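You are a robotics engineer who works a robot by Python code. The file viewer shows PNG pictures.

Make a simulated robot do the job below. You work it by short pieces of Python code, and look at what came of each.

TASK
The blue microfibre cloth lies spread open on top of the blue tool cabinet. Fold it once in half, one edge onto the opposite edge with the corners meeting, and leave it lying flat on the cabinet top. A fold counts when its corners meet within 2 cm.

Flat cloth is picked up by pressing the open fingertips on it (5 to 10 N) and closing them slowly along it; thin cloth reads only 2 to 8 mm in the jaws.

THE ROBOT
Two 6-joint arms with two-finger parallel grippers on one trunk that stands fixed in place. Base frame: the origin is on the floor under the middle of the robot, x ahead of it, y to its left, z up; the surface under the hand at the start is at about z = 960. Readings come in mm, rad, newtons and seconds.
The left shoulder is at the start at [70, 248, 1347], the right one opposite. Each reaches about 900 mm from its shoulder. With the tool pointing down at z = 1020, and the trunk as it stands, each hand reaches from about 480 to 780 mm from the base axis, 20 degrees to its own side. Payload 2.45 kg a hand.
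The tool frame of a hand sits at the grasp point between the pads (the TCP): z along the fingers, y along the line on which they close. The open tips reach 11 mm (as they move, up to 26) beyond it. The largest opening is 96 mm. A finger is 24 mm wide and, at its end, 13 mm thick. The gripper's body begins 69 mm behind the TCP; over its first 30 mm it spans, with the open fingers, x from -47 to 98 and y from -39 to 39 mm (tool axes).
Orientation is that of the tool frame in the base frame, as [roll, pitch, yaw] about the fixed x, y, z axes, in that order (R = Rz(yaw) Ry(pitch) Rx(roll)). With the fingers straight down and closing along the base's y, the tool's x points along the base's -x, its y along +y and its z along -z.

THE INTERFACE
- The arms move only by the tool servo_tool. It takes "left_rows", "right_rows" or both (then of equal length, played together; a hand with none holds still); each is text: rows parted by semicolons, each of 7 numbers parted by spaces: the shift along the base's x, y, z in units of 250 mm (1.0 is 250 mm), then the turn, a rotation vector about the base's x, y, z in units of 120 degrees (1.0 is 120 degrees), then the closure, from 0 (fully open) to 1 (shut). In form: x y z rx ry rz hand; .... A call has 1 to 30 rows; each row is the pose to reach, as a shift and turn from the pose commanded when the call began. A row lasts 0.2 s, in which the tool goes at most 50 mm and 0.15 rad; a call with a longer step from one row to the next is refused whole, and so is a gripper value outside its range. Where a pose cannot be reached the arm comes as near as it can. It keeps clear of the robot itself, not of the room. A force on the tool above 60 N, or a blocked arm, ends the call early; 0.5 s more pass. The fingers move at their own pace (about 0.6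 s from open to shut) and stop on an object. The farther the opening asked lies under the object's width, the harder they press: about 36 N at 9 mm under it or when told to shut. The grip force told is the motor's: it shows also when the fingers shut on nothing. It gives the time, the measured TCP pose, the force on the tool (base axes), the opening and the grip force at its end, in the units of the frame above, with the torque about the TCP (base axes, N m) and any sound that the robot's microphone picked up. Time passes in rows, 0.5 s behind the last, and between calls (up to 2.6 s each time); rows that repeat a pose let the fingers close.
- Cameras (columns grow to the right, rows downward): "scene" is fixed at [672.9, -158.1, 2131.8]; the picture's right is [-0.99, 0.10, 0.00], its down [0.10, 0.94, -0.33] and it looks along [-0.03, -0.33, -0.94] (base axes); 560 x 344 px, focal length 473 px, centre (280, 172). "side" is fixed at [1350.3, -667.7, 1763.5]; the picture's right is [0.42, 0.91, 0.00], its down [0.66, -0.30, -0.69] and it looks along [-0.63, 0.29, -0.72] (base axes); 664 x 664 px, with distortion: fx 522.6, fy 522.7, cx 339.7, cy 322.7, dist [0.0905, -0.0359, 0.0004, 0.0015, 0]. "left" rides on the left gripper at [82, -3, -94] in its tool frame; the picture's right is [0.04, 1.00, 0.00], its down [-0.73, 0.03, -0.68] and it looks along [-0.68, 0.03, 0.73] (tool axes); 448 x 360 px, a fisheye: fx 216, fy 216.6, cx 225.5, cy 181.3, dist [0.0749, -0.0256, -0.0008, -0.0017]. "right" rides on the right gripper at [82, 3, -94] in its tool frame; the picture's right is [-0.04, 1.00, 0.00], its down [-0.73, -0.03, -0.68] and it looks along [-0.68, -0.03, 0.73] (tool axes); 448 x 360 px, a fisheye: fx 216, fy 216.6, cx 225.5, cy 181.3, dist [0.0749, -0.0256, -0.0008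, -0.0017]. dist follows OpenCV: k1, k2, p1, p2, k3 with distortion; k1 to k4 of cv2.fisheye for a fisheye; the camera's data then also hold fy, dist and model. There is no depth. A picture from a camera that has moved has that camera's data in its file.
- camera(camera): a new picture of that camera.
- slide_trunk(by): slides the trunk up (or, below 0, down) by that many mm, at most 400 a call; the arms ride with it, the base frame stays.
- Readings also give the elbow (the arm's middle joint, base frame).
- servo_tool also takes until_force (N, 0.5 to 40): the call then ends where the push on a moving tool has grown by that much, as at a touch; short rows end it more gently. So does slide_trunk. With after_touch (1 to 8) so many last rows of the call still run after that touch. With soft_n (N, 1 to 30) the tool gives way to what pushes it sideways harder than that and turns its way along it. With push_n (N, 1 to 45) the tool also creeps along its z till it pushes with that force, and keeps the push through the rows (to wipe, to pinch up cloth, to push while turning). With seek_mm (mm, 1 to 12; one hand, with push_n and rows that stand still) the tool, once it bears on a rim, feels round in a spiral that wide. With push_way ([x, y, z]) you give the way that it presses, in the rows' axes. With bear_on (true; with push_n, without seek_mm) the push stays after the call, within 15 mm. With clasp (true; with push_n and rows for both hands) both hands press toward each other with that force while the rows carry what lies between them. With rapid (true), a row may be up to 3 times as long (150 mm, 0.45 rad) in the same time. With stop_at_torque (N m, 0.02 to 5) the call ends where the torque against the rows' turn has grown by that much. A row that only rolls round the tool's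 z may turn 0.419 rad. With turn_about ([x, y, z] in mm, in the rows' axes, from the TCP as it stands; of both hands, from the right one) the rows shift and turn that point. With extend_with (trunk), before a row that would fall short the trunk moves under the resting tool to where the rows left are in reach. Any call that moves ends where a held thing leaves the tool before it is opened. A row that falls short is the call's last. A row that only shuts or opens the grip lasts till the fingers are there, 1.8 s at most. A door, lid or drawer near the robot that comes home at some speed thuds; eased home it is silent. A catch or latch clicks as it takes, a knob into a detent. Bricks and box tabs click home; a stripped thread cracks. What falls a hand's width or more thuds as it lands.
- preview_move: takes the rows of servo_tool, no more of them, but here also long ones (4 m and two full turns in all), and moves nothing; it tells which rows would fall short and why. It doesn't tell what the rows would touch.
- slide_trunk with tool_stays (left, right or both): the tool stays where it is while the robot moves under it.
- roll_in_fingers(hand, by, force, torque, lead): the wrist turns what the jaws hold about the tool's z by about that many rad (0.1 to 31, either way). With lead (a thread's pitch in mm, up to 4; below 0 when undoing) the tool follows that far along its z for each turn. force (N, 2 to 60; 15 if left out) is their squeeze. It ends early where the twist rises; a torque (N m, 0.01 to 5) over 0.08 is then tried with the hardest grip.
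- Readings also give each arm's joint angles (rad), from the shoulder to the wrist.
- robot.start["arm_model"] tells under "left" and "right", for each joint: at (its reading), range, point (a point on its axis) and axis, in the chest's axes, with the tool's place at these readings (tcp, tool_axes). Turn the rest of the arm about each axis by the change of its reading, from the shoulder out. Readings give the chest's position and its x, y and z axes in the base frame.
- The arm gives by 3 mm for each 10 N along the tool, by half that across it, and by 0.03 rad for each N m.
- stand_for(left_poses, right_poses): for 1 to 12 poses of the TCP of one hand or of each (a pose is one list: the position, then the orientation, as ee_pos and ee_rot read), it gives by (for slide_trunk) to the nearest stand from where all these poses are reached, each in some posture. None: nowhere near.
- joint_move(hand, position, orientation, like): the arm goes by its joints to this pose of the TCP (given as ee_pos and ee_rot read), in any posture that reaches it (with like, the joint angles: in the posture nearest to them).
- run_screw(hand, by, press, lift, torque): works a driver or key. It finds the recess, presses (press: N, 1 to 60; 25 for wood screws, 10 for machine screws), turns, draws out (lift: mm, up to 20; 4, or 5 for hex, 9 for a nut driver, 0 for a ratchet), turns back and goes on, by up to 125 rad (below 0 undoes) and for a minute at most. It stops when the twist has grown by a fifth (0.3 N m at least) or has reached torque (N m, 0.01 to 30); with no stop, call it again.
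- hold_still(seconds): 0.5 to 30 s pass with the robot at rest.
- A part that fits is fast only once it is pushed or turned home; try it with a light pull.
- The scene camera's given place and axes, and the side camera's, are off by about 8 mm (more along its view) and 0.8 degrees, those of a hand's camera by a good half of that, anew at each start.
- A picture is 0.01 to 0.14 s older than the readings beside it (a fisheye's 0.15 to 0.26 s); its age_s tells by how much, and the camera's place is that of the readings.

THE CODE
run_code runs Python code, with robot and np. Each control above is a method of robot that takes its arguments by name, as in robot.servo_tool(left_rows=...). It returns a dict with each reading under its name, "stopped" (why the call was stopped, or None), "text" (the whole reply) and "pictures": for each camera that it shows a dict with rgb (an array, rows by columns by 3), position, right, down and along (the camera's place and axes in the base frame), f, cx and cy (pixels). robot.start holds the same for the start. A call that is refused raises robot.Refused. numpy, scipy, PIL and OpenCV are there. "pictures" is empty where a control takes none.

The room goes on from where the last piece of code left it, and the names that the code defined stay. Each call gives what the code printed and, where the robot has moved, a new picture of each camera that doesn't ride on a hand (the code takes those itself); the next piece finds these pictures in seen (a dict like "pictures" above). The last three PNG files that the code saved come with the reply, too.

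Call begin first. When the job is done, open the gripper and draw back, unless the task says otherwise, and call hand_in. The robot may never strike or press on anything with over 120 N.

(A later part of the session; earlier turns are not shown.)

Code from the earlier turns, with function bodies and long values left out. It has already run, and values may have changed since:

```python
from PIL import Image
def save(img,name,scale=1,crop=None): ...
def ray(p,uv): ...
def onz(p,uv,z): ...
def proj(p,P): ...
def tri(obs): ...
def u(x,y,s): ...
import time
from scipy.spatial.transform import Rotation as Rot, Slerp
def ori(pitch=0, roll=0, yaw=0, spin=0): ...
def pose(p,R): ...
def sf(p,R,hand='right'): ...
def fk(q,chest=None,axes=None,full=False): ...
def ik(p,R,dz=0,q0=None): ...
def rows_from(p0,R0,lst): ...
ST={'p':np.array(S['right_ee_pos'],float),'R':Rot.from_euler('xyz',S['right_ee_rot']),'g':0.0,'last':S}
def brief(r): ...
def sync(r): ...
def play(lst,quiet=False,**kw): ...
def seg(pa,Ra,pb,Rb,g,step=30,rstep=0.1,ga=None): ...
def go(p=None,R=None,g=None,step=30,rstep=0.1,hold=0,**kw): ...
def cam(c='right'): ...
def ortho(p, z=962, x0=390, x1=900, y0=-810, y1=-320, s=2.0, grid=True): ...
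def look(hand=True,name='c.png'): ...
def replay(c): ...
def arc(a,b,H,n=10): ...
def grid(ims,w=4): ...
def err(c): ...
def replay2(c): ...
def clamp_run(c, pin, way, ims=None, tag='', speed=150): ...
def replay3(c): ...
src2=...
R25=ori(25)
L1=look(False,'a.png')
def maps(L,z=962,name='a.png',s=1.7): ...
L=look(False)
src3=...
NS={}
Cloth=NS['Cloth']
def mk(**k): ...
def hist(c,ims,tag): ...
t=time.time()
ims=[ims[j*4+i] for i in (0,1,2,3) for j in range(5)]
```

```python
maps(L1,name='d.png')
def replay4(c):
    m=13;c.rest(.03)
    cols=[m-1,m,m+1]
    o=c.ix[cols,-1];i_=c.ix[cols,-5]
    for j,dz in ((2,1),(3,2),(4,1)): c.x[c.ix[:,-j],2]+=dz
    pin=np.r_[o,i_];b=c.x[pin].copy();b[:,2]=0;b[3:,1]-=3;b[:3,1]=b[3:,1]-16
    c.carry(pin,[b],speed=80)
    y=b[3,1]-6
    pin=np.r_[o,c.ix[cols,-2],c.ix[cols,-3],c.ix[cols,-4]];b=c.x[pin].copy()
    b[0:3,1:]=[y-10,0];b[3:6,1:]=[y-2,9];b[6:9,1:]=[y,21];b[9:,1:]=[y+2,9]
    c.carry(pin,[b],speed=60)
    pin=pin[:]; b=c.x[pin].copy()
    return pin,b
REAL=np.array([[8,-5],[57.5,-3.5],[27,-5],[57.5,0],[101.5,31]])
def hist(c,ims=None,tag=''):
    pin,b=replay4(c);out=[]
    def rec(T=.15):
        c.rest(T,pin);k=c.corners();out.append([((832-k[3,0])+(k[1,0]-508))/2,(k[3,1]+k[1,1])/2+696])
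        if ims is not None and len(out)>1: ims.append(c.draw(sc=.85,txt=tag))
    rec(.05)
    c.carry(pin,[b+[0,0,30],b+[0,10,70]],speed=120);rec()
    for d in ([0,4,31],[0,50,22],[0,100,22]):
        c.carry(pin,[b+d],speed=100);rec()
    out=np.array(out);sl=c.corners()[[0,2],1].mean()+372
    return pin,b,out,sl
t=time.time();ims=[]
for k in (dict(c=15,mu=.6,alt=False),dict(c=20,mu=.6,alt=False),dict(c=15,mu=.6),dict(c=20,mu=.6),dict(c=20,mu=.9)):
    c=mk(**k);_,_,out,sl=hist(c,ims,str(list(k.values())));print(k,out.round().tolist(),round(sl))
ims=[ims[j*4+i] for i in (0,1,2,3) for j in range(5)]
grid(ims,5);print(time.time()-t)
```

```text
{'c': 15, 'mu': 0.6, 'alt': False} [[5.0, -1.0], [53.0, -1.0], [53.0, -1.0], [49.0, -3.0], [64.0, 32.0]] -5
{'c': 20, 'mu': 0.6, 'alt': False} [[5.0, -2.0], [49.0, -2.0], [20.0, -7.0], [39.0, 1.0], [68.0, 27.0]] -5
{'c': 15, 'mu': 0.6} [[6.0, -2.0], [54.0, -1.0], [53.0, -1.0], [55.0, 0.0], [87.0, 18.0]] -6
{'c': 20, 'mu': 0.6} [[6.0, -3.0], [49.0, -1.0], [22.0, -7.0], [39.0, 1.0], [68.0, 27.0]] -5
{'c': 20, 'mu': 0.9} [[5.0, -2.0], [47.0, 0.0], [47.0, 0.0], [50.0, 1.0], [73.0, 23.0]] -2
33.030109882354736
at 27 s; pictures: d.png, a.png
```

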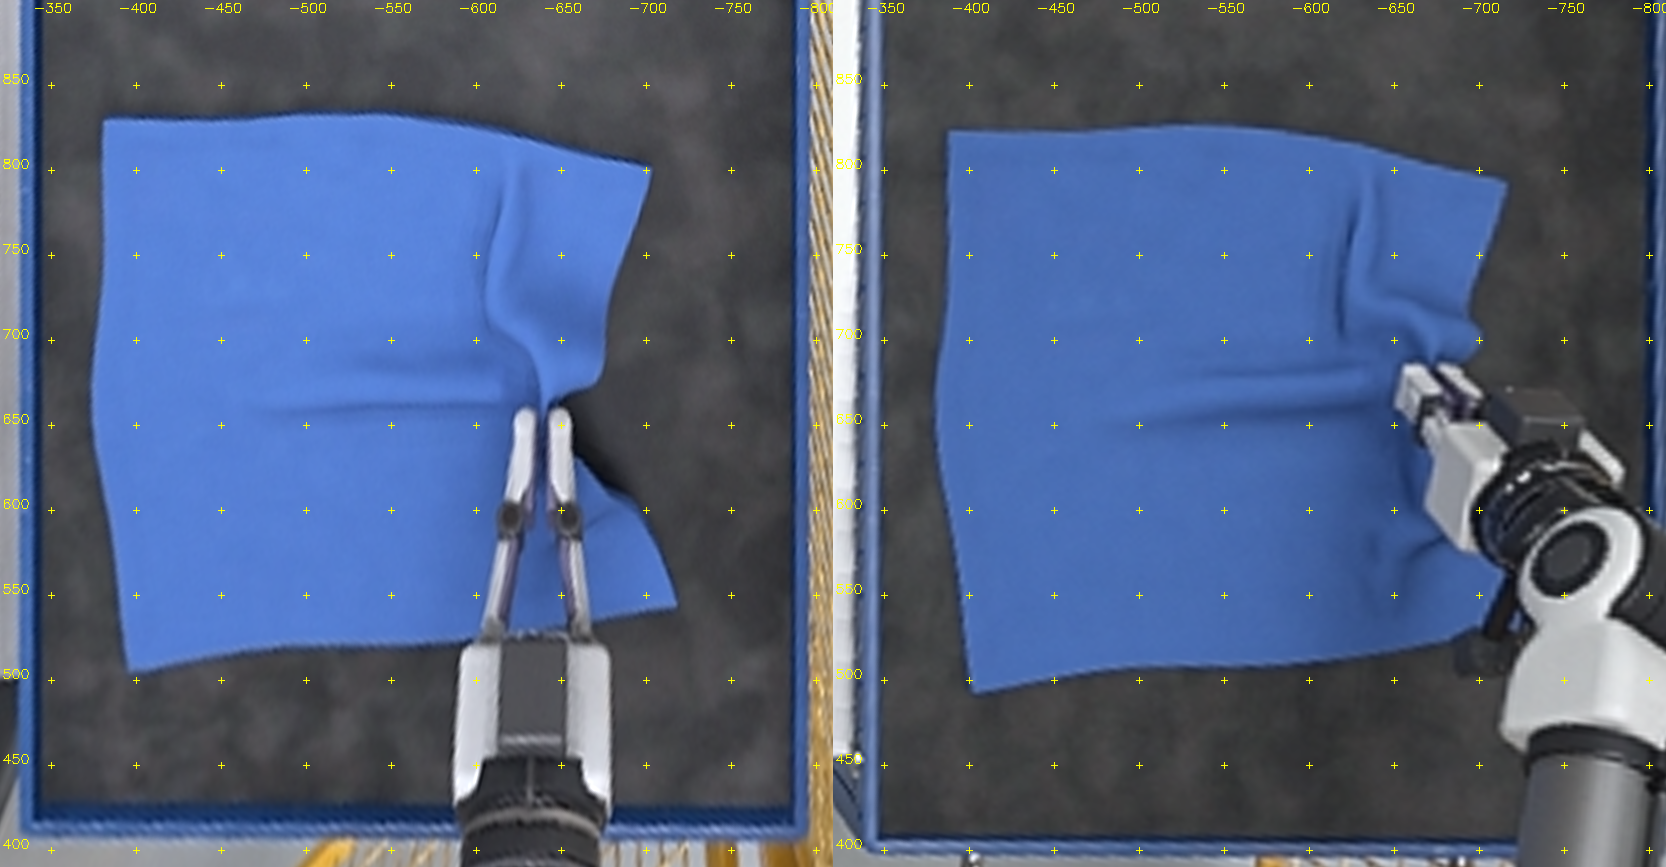

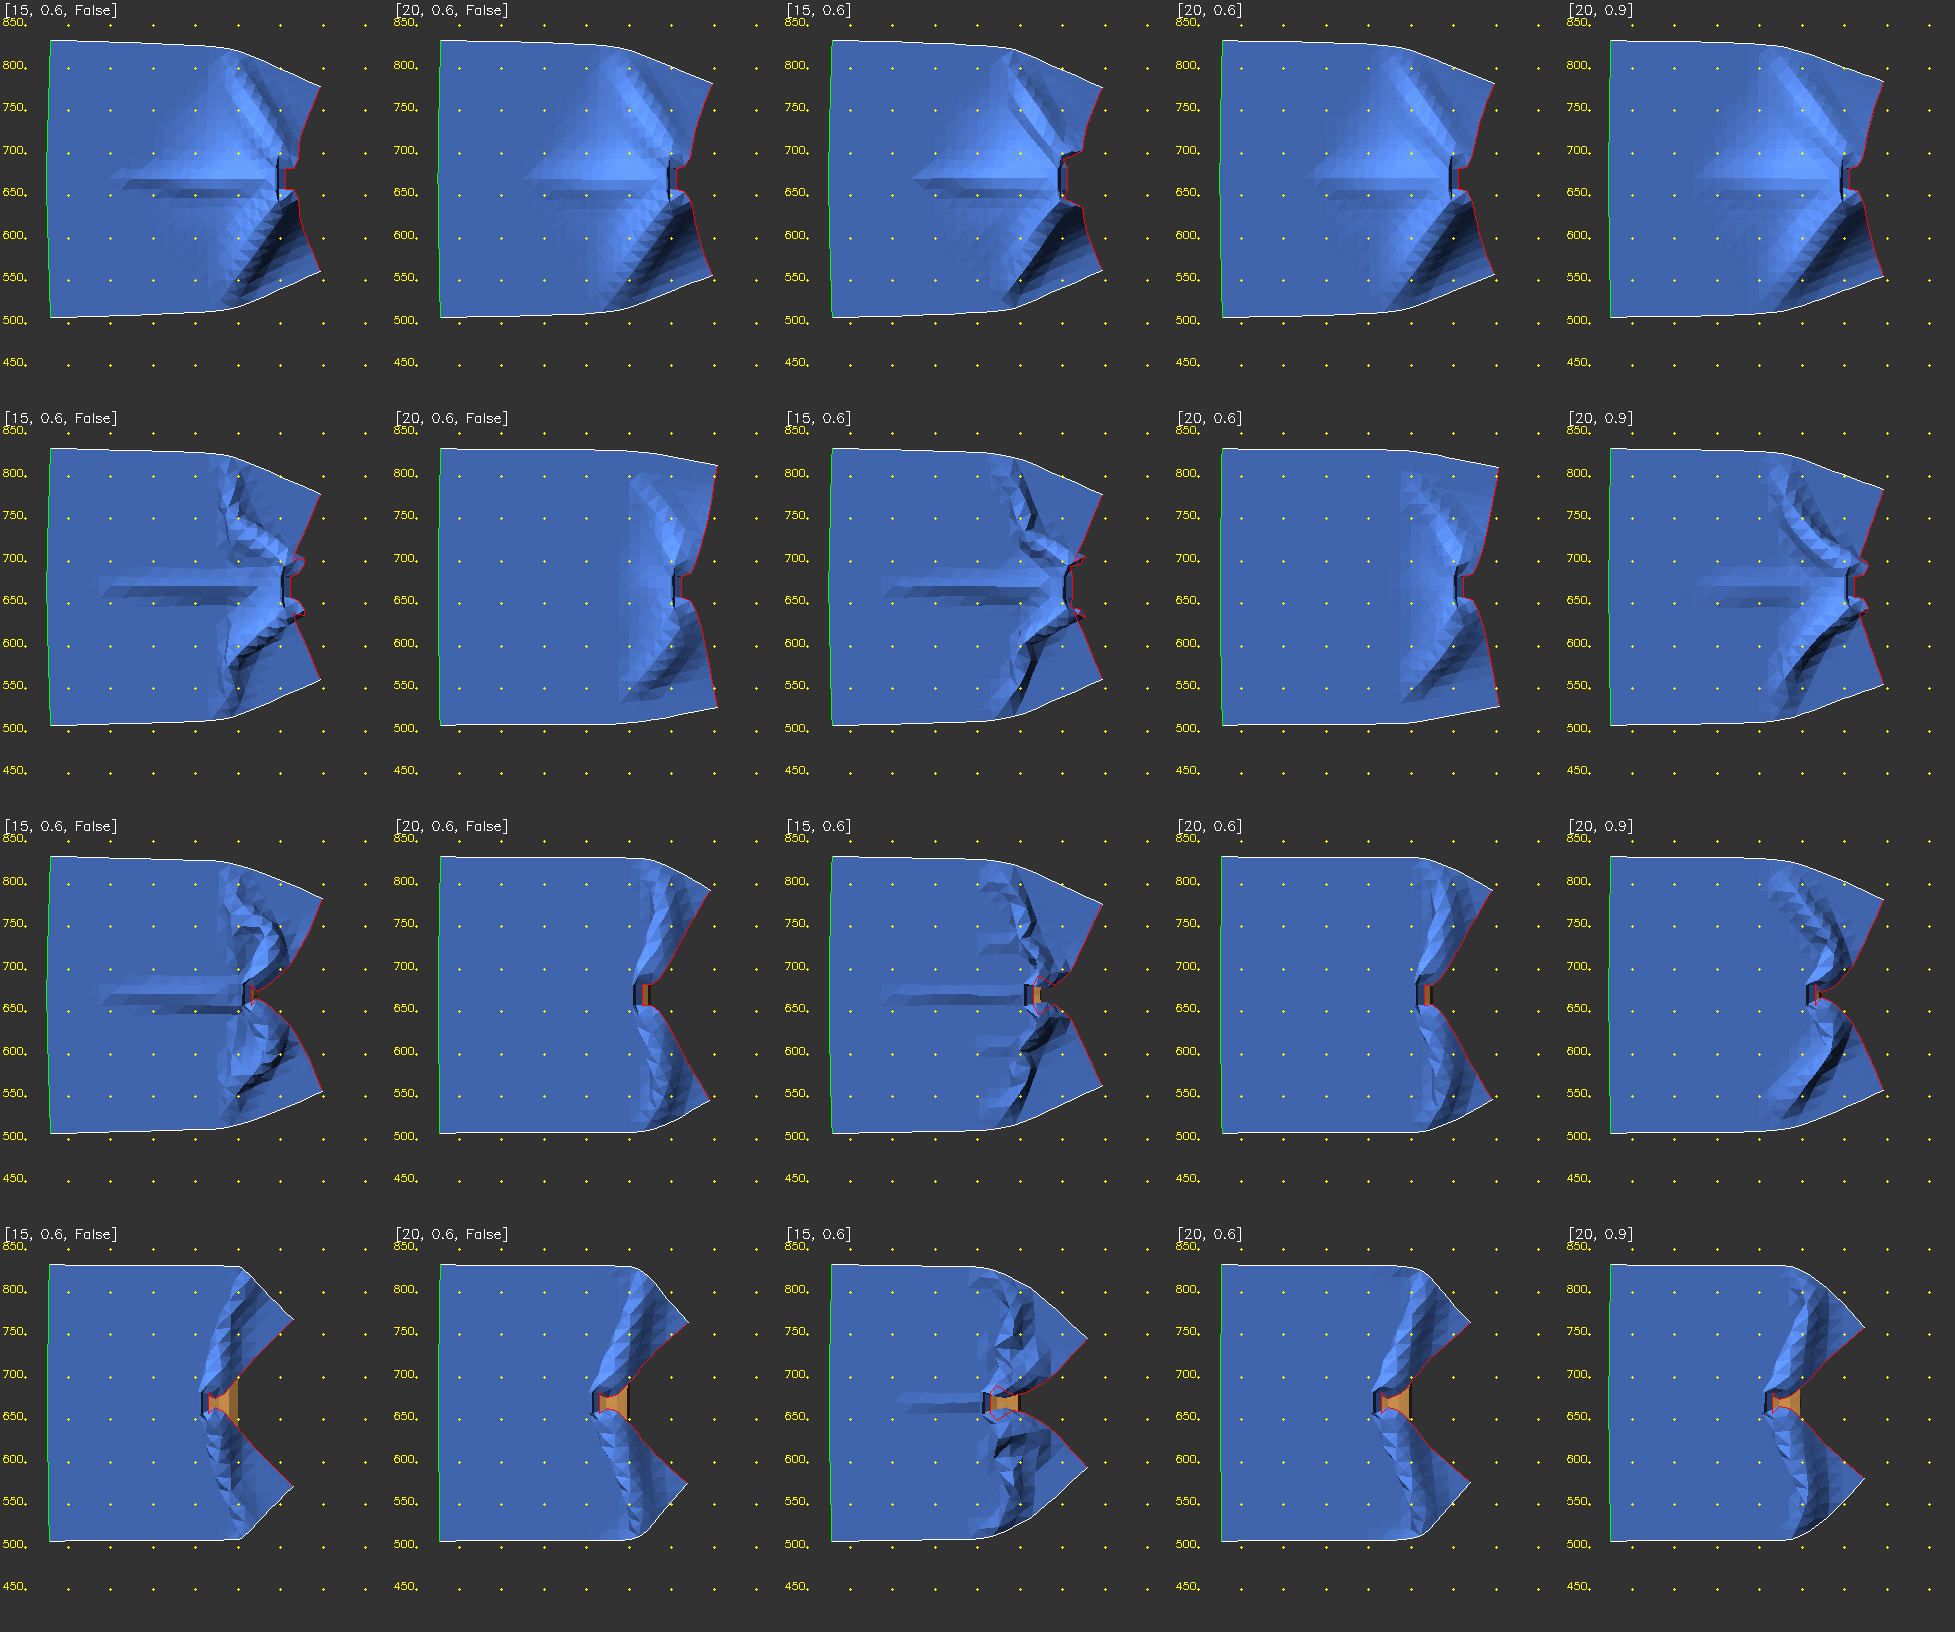

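```python
REAL=np.array([[8,-5],[57.5,-3.5],[33,-10],[57.5,0],[101.5,31]])
t=time.time();FIT=[]
for k in (dict(c=15,mu=.4),dict(c=13,mu=.4),dict(c=13,mu=.3),dict(c=11,mu=.3),dict(c=15,mu=.45,ls=1000),dict(c=13,mu=.4,ls=6000,le=8000),dict(c=15,mu=.4,ang=False),dict(c=13,mu=.35,alt=False),dict(c=15,mu=.4,le=4000),dict(c=13,mu=.35,ls=1000,le=4000)):
    c=mk(**k);im=[];pin,b,out,sl=hist(c,im,str(list(k.values())));e=np.sqrt(((out-REAL)**2).mean());print(k,out.round().tolist(),round(sl),round(e,1));FIT.append((e,k,c,pin,b,im))
FIT.sort(key=lambda a:a[0])
grid([FIT[j][5][i] for i in (0,1,2,3) for j in range(5)],5);print(time.time()-t)
```

```text
{'c': 15, 'mu': 0.4} [[6.0, -2.0], [59.0, -1.0], [31.0, -9.0], [53.0, -3.0], [84.0, 15.0]] -10 7.8
{'c': 13, 'mu': 0.4} [[6.0, -1.0], [59.0, -2.0], [45.0, -3.0], [51.0, 0.0], [81.0, 25.0]] -9 8.5
{'c': 13, 'mu': 0.3} [[6.0, -1.0], [63.0, -2.0], [38.0, -10.0], [56.0, -5.0], [90.0, 18.0]] -14 6.5
{'c': 11, 'mu': 0.3} [[5.0, -1.0], [65.0, -4.0], [27.0, -12.0], [48.0, -6.0], [82.0, 21.0]] -14 8.5
{'c': 15, 'mu': 0.45, 'ls': 1000} [[6.0, -1.0], [54.0, 1.0], [28.0, -6.0], [47.0, -0.0], [81.0, 22.0]] -6 8.4
{'c': 13, 'mu': 0.4, 'ls': 6000, 'le': 8000} [[4.0, -2.0], [58.0, -4.0], [27.0, -8.0], [46.0, -3.0], [81.0, 25.0]] -10 8.3
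{'c': 15, 'mu': 0.4, 'ang': False} [[6.0, -2.0], [59.0, -1.0], [35.0, -8.0], [56.0, -2.0], [85.0, 15.0]] -10 7.6
{'c': 13, 'mu': 0.35, 'alt': False} [[5.0, -1.0], [60.0, -3.0], [25.0, -13.0], [43.0, -1.0], [57.0, 36.0]] -12 15.1
{'c': 15, 'mu': 0.4, 'le': 4000} [[4.0, -2.0], [52.0, -6.0], [27.0, -8.0], [45.0, -4.0], [76.0, 23.0]] -6 9.9
{'c': 13, 'mu': 0.35, 'ls': 1000, 'le': 4000} [[5.0, -2.0], [52.0, -3.0], [28.0, -8.0], [47.0, -3.0], [80.0, 22.0]] -5 8.7
71.1416711807251
at 27 s; pictures: a.png
```

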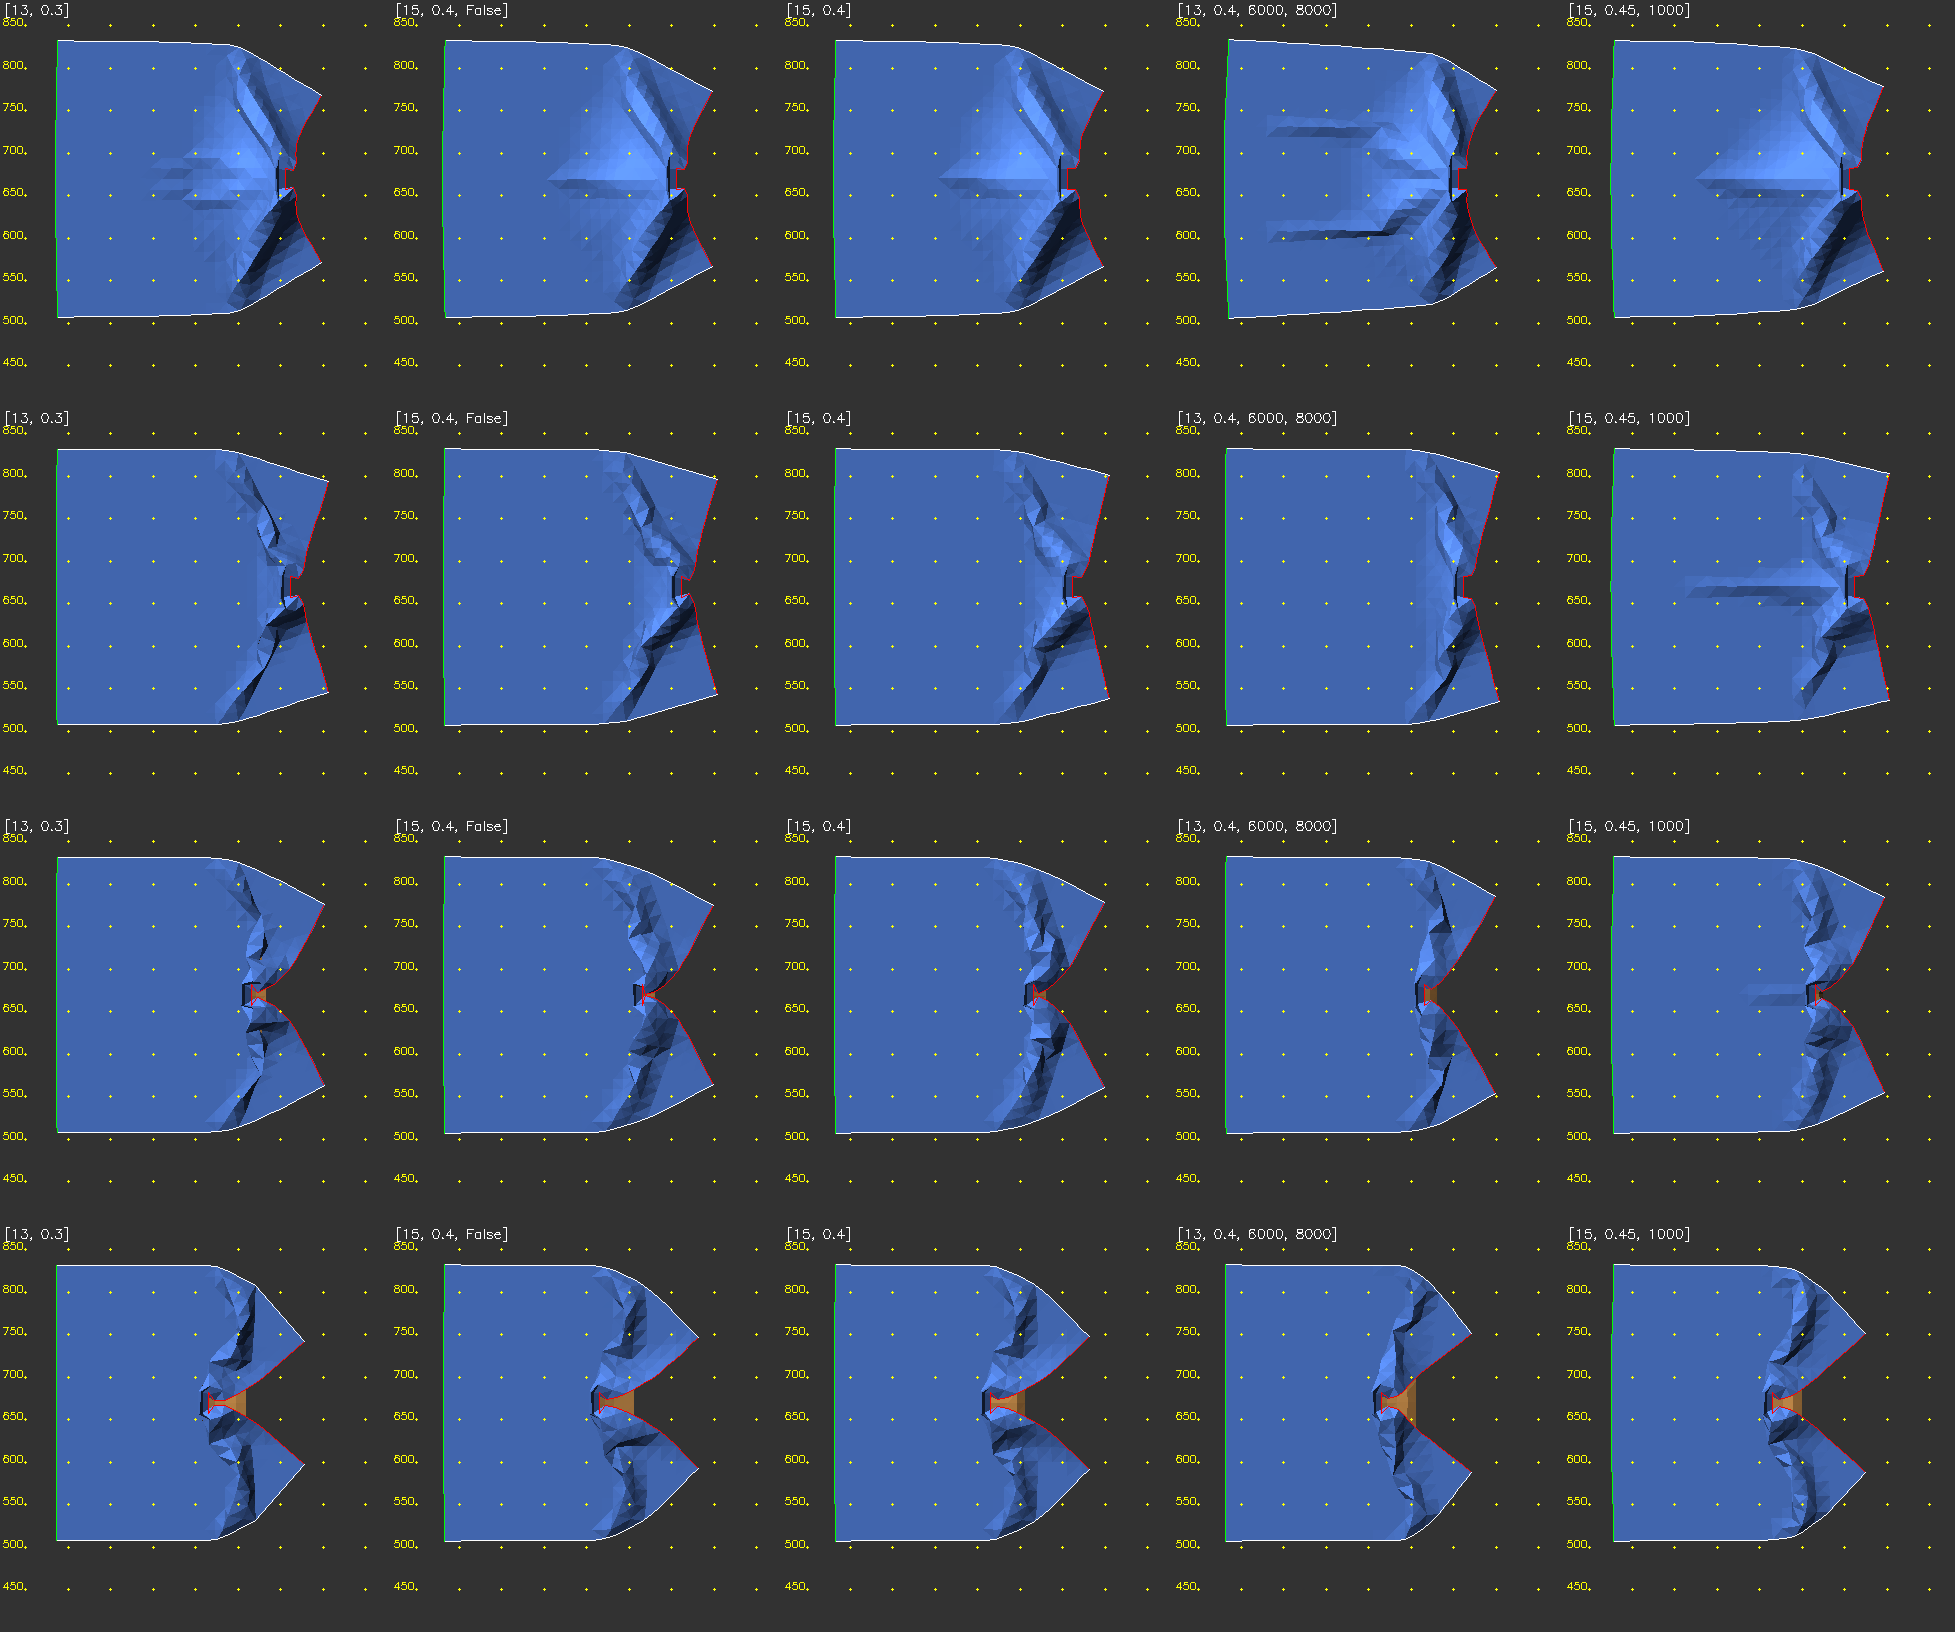

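```python
t=time.time();ims=[]
MOD=[]
for k in (dict(c=13,mu=.35,ls=1500,mucc=.7),):
    c0=mk(**k);pin,b,out,sl=hist(c0);MOD.append((c0,pin,b));print(out.round().tolist(),sl)
    Bv=c0.ix[1,-2];Av=c0.ix[-2,-2];B1=c0.ix[1,1];A1=c0.ix[-2,1]
    D=lambda c,txt='':ims.append(c.draw(sc=.85,txt=txt+' '+err(c)))
    c=c0.copy();c.carry(pin,[b+[0,160,25]]);c.rest(.2,pin);D(c,'M160');c160=c.copy()
    c.carry(pin,[b+[0,225,15]]);c.rest(.2,pin);D(c,'Mend');c.rest(.7);D(c,'rel')
    c.carry(Bv,arc(c.x[Bv],c.x[B1]+[0,0,8],60));c.rest(.3);D(c,'B');c.carry(Av,arc(c.x[Av],c.x[A1]+[0,0,8],60));c.rest(.3);D(c,'A')
    print(time.time()-t)
    c=c0.copy();c.rest(.5);D(c,'rel now')
    w=arc(c.x[Bv],c.x[B1]+[0,0,8],70);c.carry(Bv,w[:5]);D(c,'B half');c.carry(Bv,w[5:]);c.rest(.3);D(c,'B')
    w=arc(c.x[Av],c.x[A1]+[0,0,8],70);c.carry(Av,w[:5]);D(c,'A half');c.carry(Av,w[5:]);c.rest(.3);D(c,'A')
    print(time.time()-t)
    c=c0.copy();c.carry(pin,[b+[0,0,15],b+[0,-5,2]]);c.rest(.5);D(c,'back');cflat=c.copy()
    w=arc(c.x[Bv],c.x[B1]+[0,0,8],90);c.carry(Bv,w[:5]);D(c,'B half');c.carry(Bv,w[5:]);c.rest(.3);D(c,'B')
    w=arc(c.x[Av],c.x[A1]+[0,0,8],70);c.carry(Av,w[:5]);D(c,'A half');c.carry(Av,w[5:]);c.rest(.3);D(c,'A')
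grid(ims,5);print(time.time()-t)
```

```text
[[5.0, -1.0], [59.0, -1.0], [38.0, -8.0], [51.0, -4.0], [84.0, 16.0]] -10.31411263144463
31.338815689086914
48.69428610801697
67.50954556465149
at 27 s; pictures: a.png
```

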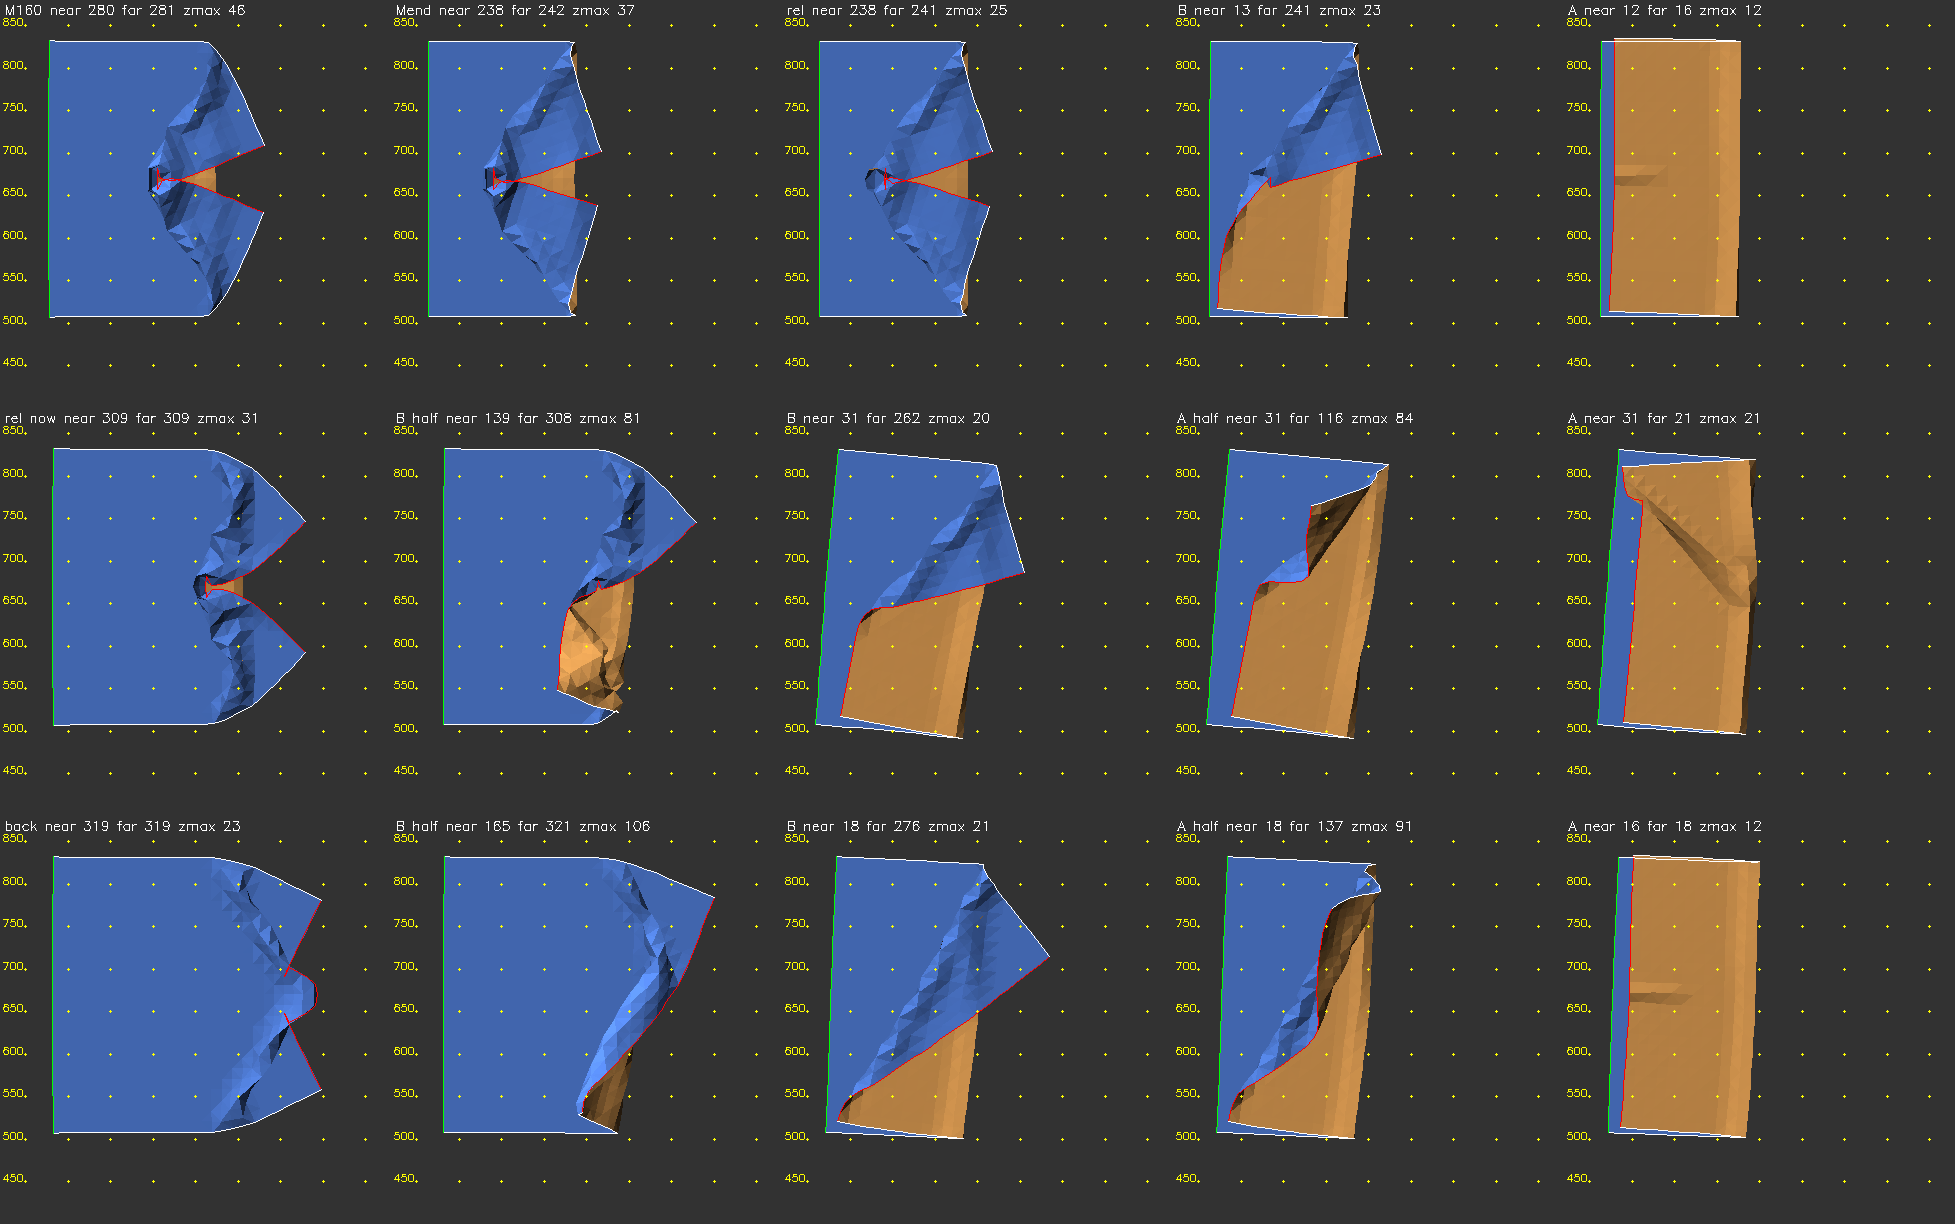

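```python
def spinch(c,cen,ax,w,sel):
    ax=np.array([ax[0],ax[1],0.]);ax/=np.linalg.norm(ax);tt=np.array([-ax[1],ax[0],0])
    r=c.x-np.array([cen[0],cen[1],0]);s_=r@ax;t_=r@tt
    pin=np.where(sel&(abs(s_)<=w/2+4)&(abs(t_)<=13))[0];s_=s_[pin];t_=t_[pin]
    for f in (.75,.4,.12):
        sc=np.clip(s_,-w/2,w/2)
        P=np.array([cen[0],cen[1],0])+np.outer(sc*f+(s_-sc),ax)+np.outer(t_,tt);P[:,2]=(w/2-abs(sc))*np.sqrt(1-f*f)
        c.carry(pin,[P],speed=60)
    o=np.array([cen[0],cen[1],0]);return pin,c.x[pin]-o,o
def scarry(c,pin,loc,way,Rf,ims=None,show=(),speed=170,f0=.15,f1=.8):
    rv=Rf if callable(Rf) else (lambda f:Rot.from_rotvec(Rf.as_rotvec()*f))
    for k,p in enumerate(way):
        f=np.clip(((k+1)/len(way)-f0)/(f1-f0),0,1)
        c.carry(pin,[p+rv(f).apply(loc)],speed=speed)
        if k in show: ims.append(c.draw(sc=.85))
def corner_move(c,which,ims,w=32,mode='par',roll=50,H=70,over=0,along=16):
    i0,di=(0,1) if which=='B' else (c.N-1,-1)
    K=c.x[c.ix[i0,-1]].copy();e1=c.x[c.ix[i0+3*di,-1]]-K;e2=c.x[c.ix[i0,-4]]-K
    e1[2]=0;e2[2]=0;e1/=np.linalg.norm(e1);e2/=np.linalg.norm(e2)
    T=c.x[c.ix[i0,0]].copy();t1=np.array([di,0,0.]);t2=np.array([0,-1.,0])
    if mode=='par': a1,a2=along,w/2+3;ax=e2;tax=t2
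    elif mode=='perp': a1,a2=w/2+3,along;ax=e1;tax=t1
    else: a1=a2=(w/2+8)*.707;ax=e1+e2;tax=(t1+t2)*.707
    sel=(abs(c.I-i0)<5)&(c.J>c.N-6)
    pin,loc,o=spinch(c,K+a1*e1+a2*e2,ax,w,sel)
    tgt=T+a1*t1+a2*t2;tgt[2]=7
    if mode=='perp':
        yaw=np.arctan2(np.cross(ax,tax)[2],ax@tax);rax=np.array([-1.,0,0])
    else:
        yaw=np.arctan2(np.cross(ax,-tax)[2],ax@-tax);rax=np.cross([0,0,1],-tax);tgt+=tax*(w/2-over)
    Rf=lambda f:Rot.from_rotvec(rax*np.radians(roll)*f)*Rot.from_rotvec([0,0,yaw*f])
    scarry(c,pin,loc,arc(o,tgt,H,12),Rf,ims,show=(6,))
    c.rest(.2,pin);ims.append(c.draw(sc=.85,txt=which+mode+' '+err(c)));c.rest(.6);ims.append(c.draw(sc=.85,txt='rel '+err(c)))
t=time.time();ims=[]
c0,pin,b=MOD[0]
CM=[]
for way in ([[0,105,60],[0,130,80],[0,170,65],[0,200,35],[0,205,8]],):
    c=c0.copy();c.carry(pin,[b+w for w in way]);c.rest(.6);CM.append(c)
    for mode in ('par','diag'):
        c=CM[-1].copy();ims.append(c.draw(sc=.85))
        corner_move(c,'B',ims,mode=mode);corner_move(c,'A',ims,mode='par',roll=45 if mode=='par' else 0)
        print(mode,err(c),time.time()-t)
grid([im for i,im in enumerate(ims)],7)
```

```text
par near 9 far 14 zmax 12 28.71340322494507
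diag near 8 far 9 zmax 12 51.55226111412048
at 27 s; pictures: none, as the robot has not moved
```

View /workdir/runs/start0/a.png

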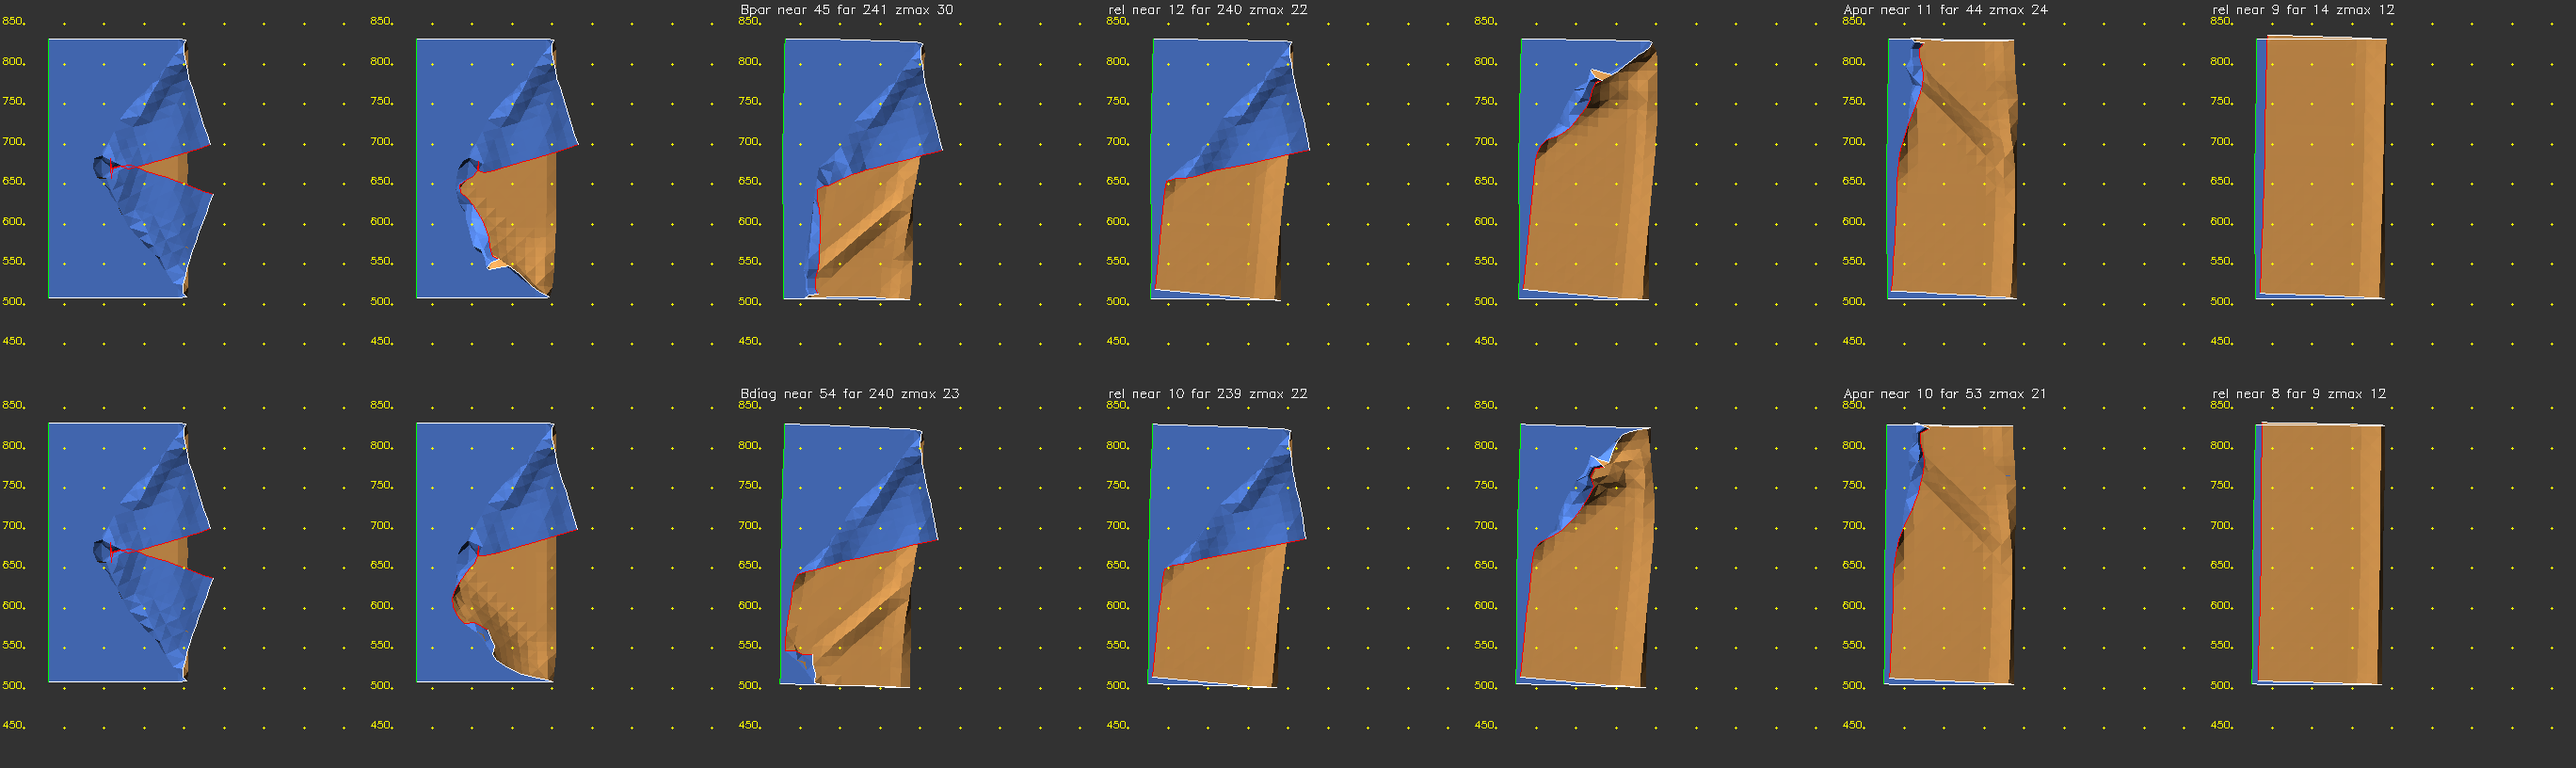

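```python
t=time.time();ims=[]
for way in ([[0,105,60],[0,125,70],[0,145,45],[0,150,12]],[[0,105,60],[0,130,80],[0,165,55],[0,178,12]]):
    c=c0.copy();c.carry(pin,[b+w for w in way]);c.rest(.6);CM.append(c.copy())
    im=[c.draw(sc=.85)]
    corner_move(c,'B',im,mode='diag');corner_move(c,'A',im,mode='par',roll=30)
    print(err(c),time.time()-t);ims+=[im[i] for i in (0,2,3,5,6)]
grid(ims,5)
```

```text
near 24 far 83 zmax 21 25.611277103424072
near 19 far 80 zmax 21 54.58537220954895
at 27 s; pictures: a.png
```

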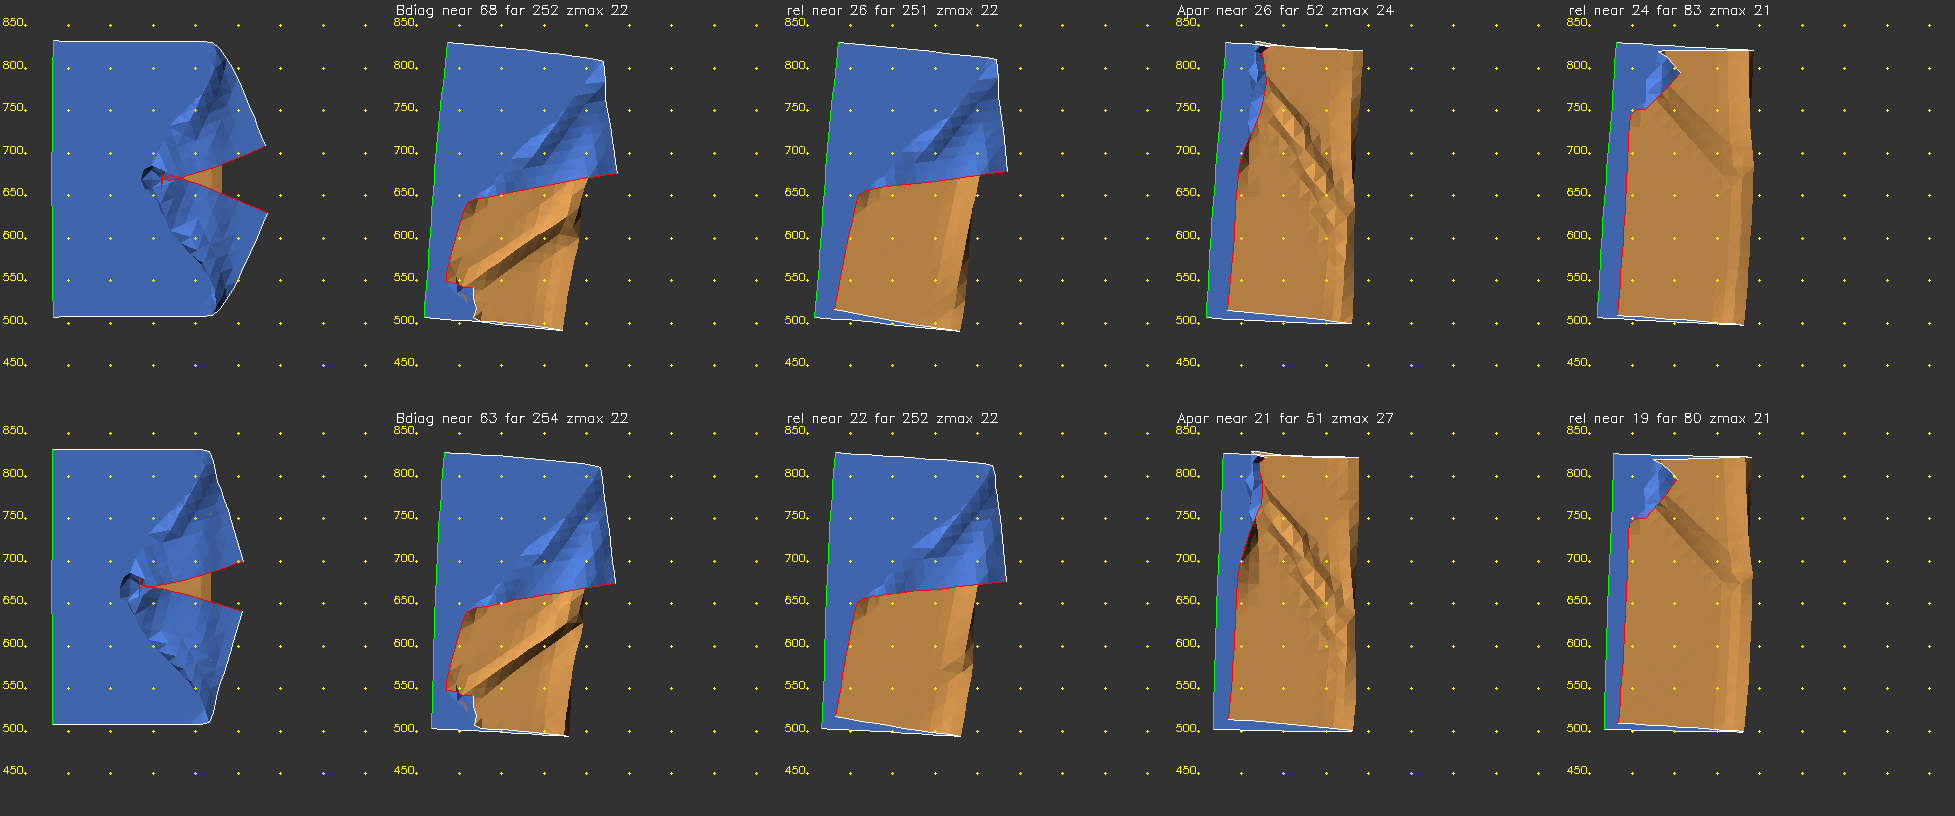

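```python
def corner_move(c,which,ims,w=30,mode='par',roll=50,H=70,over=4,along=16,zend=7):
    i0,di=(0,1) if which=='B' else (c.N-1,-1)
    K=c.x[c.ix[i0,-1]].copy();e1=c.x[c.ix[i0+3*di,-1]]-K;e2=c.x[c.ix[i0,-4]]-K
    e1[2]=0;e2[2]=0;e1/=np.linalg.norm(e1);e2/=np.linalg.norm(e2)
    t1=np.array([di,0,0.]);t2=np.array([0,-1.,0])
    if mode=='par': a1,a2=along,w/2+3;ax=e2;tax=t2
    elif mode=='perp': a1,a2=w/2+3,along;ax=e1;tax=t1
    else: a1=a2=(w/2+8)*.707;ax=e1+e2;tax=(t1+t2)*.707
    sel=(abs(c.I-i0)<5)&(c.J>c.N-6)
    pin,loc,o=spinch(c,K+a1*e1+a2*e2,ax,w,sel)
    off=a1*t1+a2*t2-over*t2
    if mode=='perp': yaw=np.arctan2(np.cross(ax,tax)[2],ax@tax);rax=np.array([-1.,0,0])
    else: yaw=np.arctan2(np.cross(ax,-tax)[2],ax@-tax);rax=np.cross([0,0,1],-tax);off+=tax*(w/2)
    Rf=lambda f:Rot.from_rotvec(rax*np.radians(roll)*f)*Rot.from_rotvec([0,0,yaw*f])
    n=12
    for k in range(n+3):
        tgt=c.x[c.ix[i0,0]]+off;tgt[2]=zend
        p=arc(o,tgt,H,n)[min(k,n-1)];f=np.clip(((k+1)/n-.15)/.65,0,1)
        c.carry(pin,[p+Rf(f).apply(loc)],speed=170)
    c.rest(.15,pin);ims.append(c.draw(sc=.75,txt=which+mode+' '+err(c)));c.rest(.6);ims.append(c.draw(sc=.75,txt='rel '+err(c)))
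def study(c0,pin,b,which):
    ims=[]
    for name in which:
        c=c0.copy()
        if name=='Mend': c.carry(pin,[b+w for w in [[0,105,60],[0,135,80],[0,185,70],[0,228,35],[0,235,8]]])
        if name=='back': c.carry(pin,[b+[0,0,15],b+[0,-5,2]])
        c.rest(.5);ims.append(c.draw(sc=.75,txt=name))
        H=60 if name=='Mend' else 100
        corner_move(c,'B',ims,mode='diag',H=H);corner_move(c,'A',ims,mode='par',roll=40,H=min(H,80));print(name,err(c),time.time()-t)
    return ims
t=time.time()
grid(study(*MOD[0],['Mend','now','back']),5)
```

```text
Mend near 2 far 2 zmax 9 39.16303110122681
now near 62 far 16 zmax 12 66.61364889144897
back near 59 far 19 zmax 12 93.28215646743774
at 27 s; pictures: a.png
```

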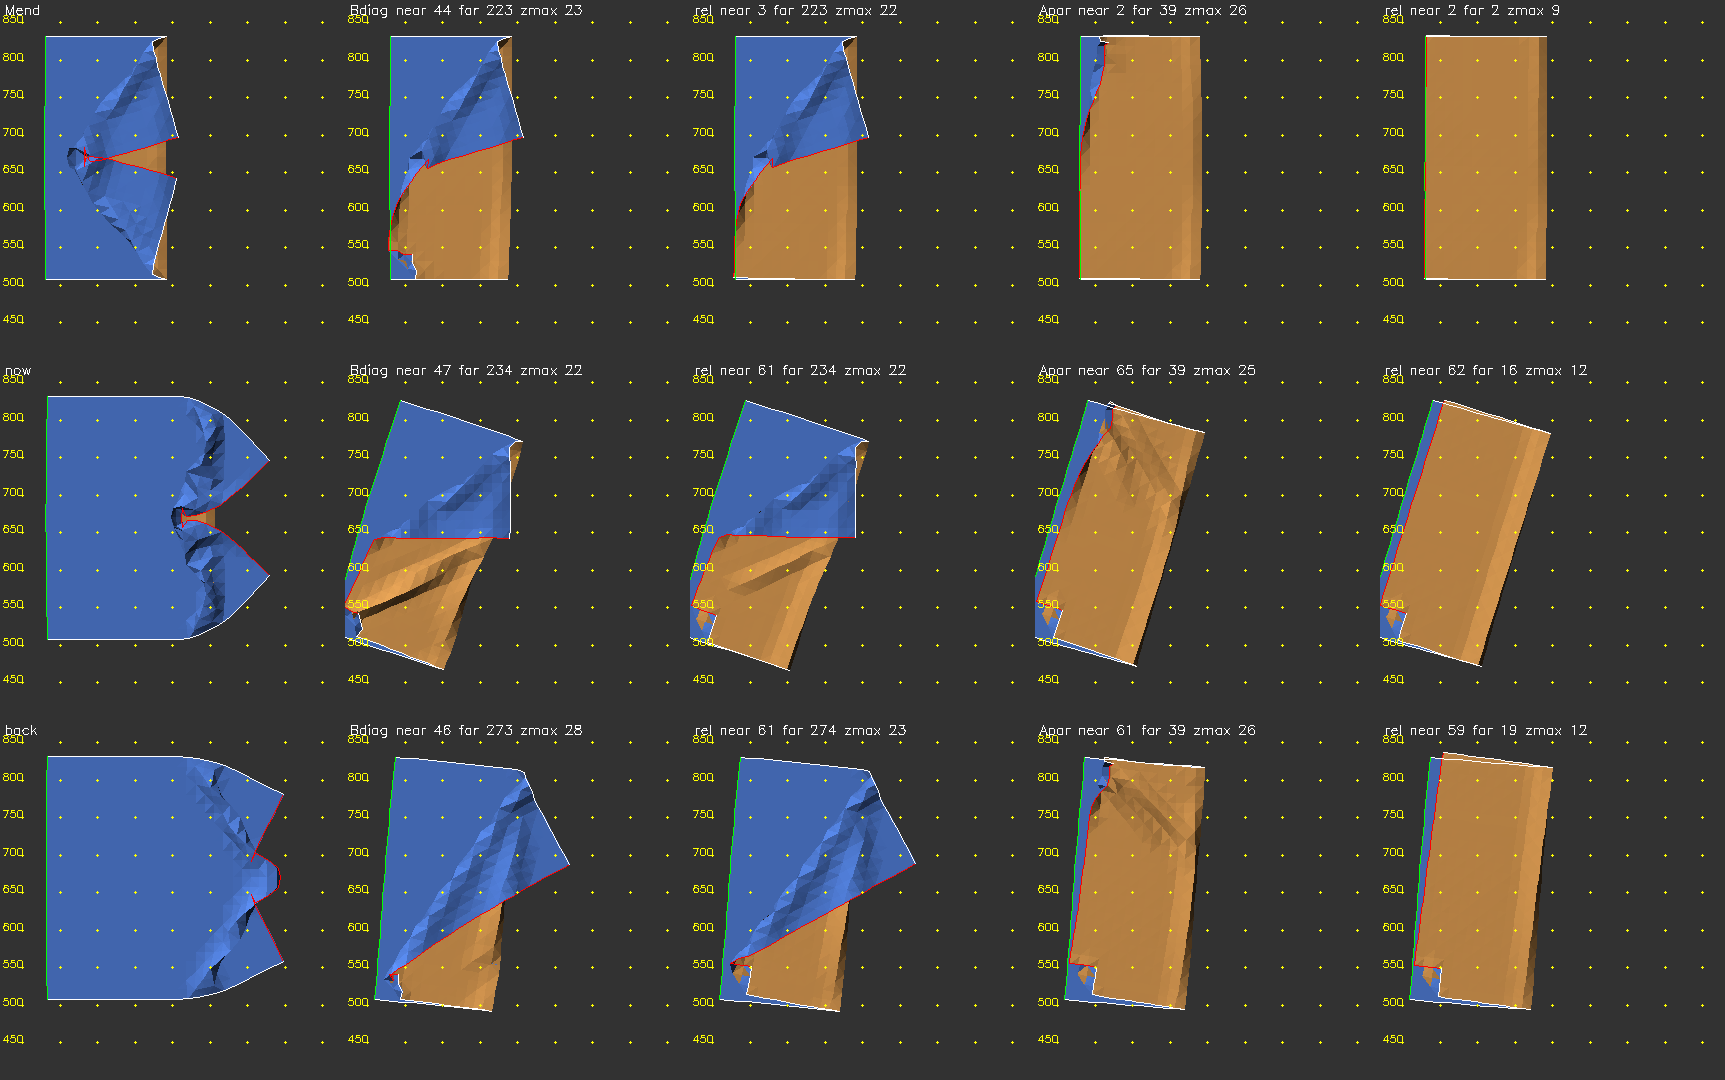

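```python
r=go([669,-562,1055],R25,step=6)
L=look(False,'a.png')
r=go([668,-570,1075],R25,step=6)
L=look(True)
```

```text
t 29.0 stop: None | p [ 669.1 -560.6 1051. ] z [ 0.43  0.   -0.91] y [0. 1. 0.] F [0.6, 0.0, -0.2] w 4.4 gf 23.8
    {"right joints allow a turn about the tool's z of": [3.316, -2.618]}
t 30.2 stop: None | p [ 666.5 -569.8 1071.8] z [ 0.43  0.   -0.91] y [0. 1. 0.] F [-0.8, 0.1, 0.2] w 4.4 gf 23.0
    {"right joints allow a turn about the tool's z of": [3.316, -2.618]}
at 30 s; pictures: scene, side, a.png, c.png, b.png
```

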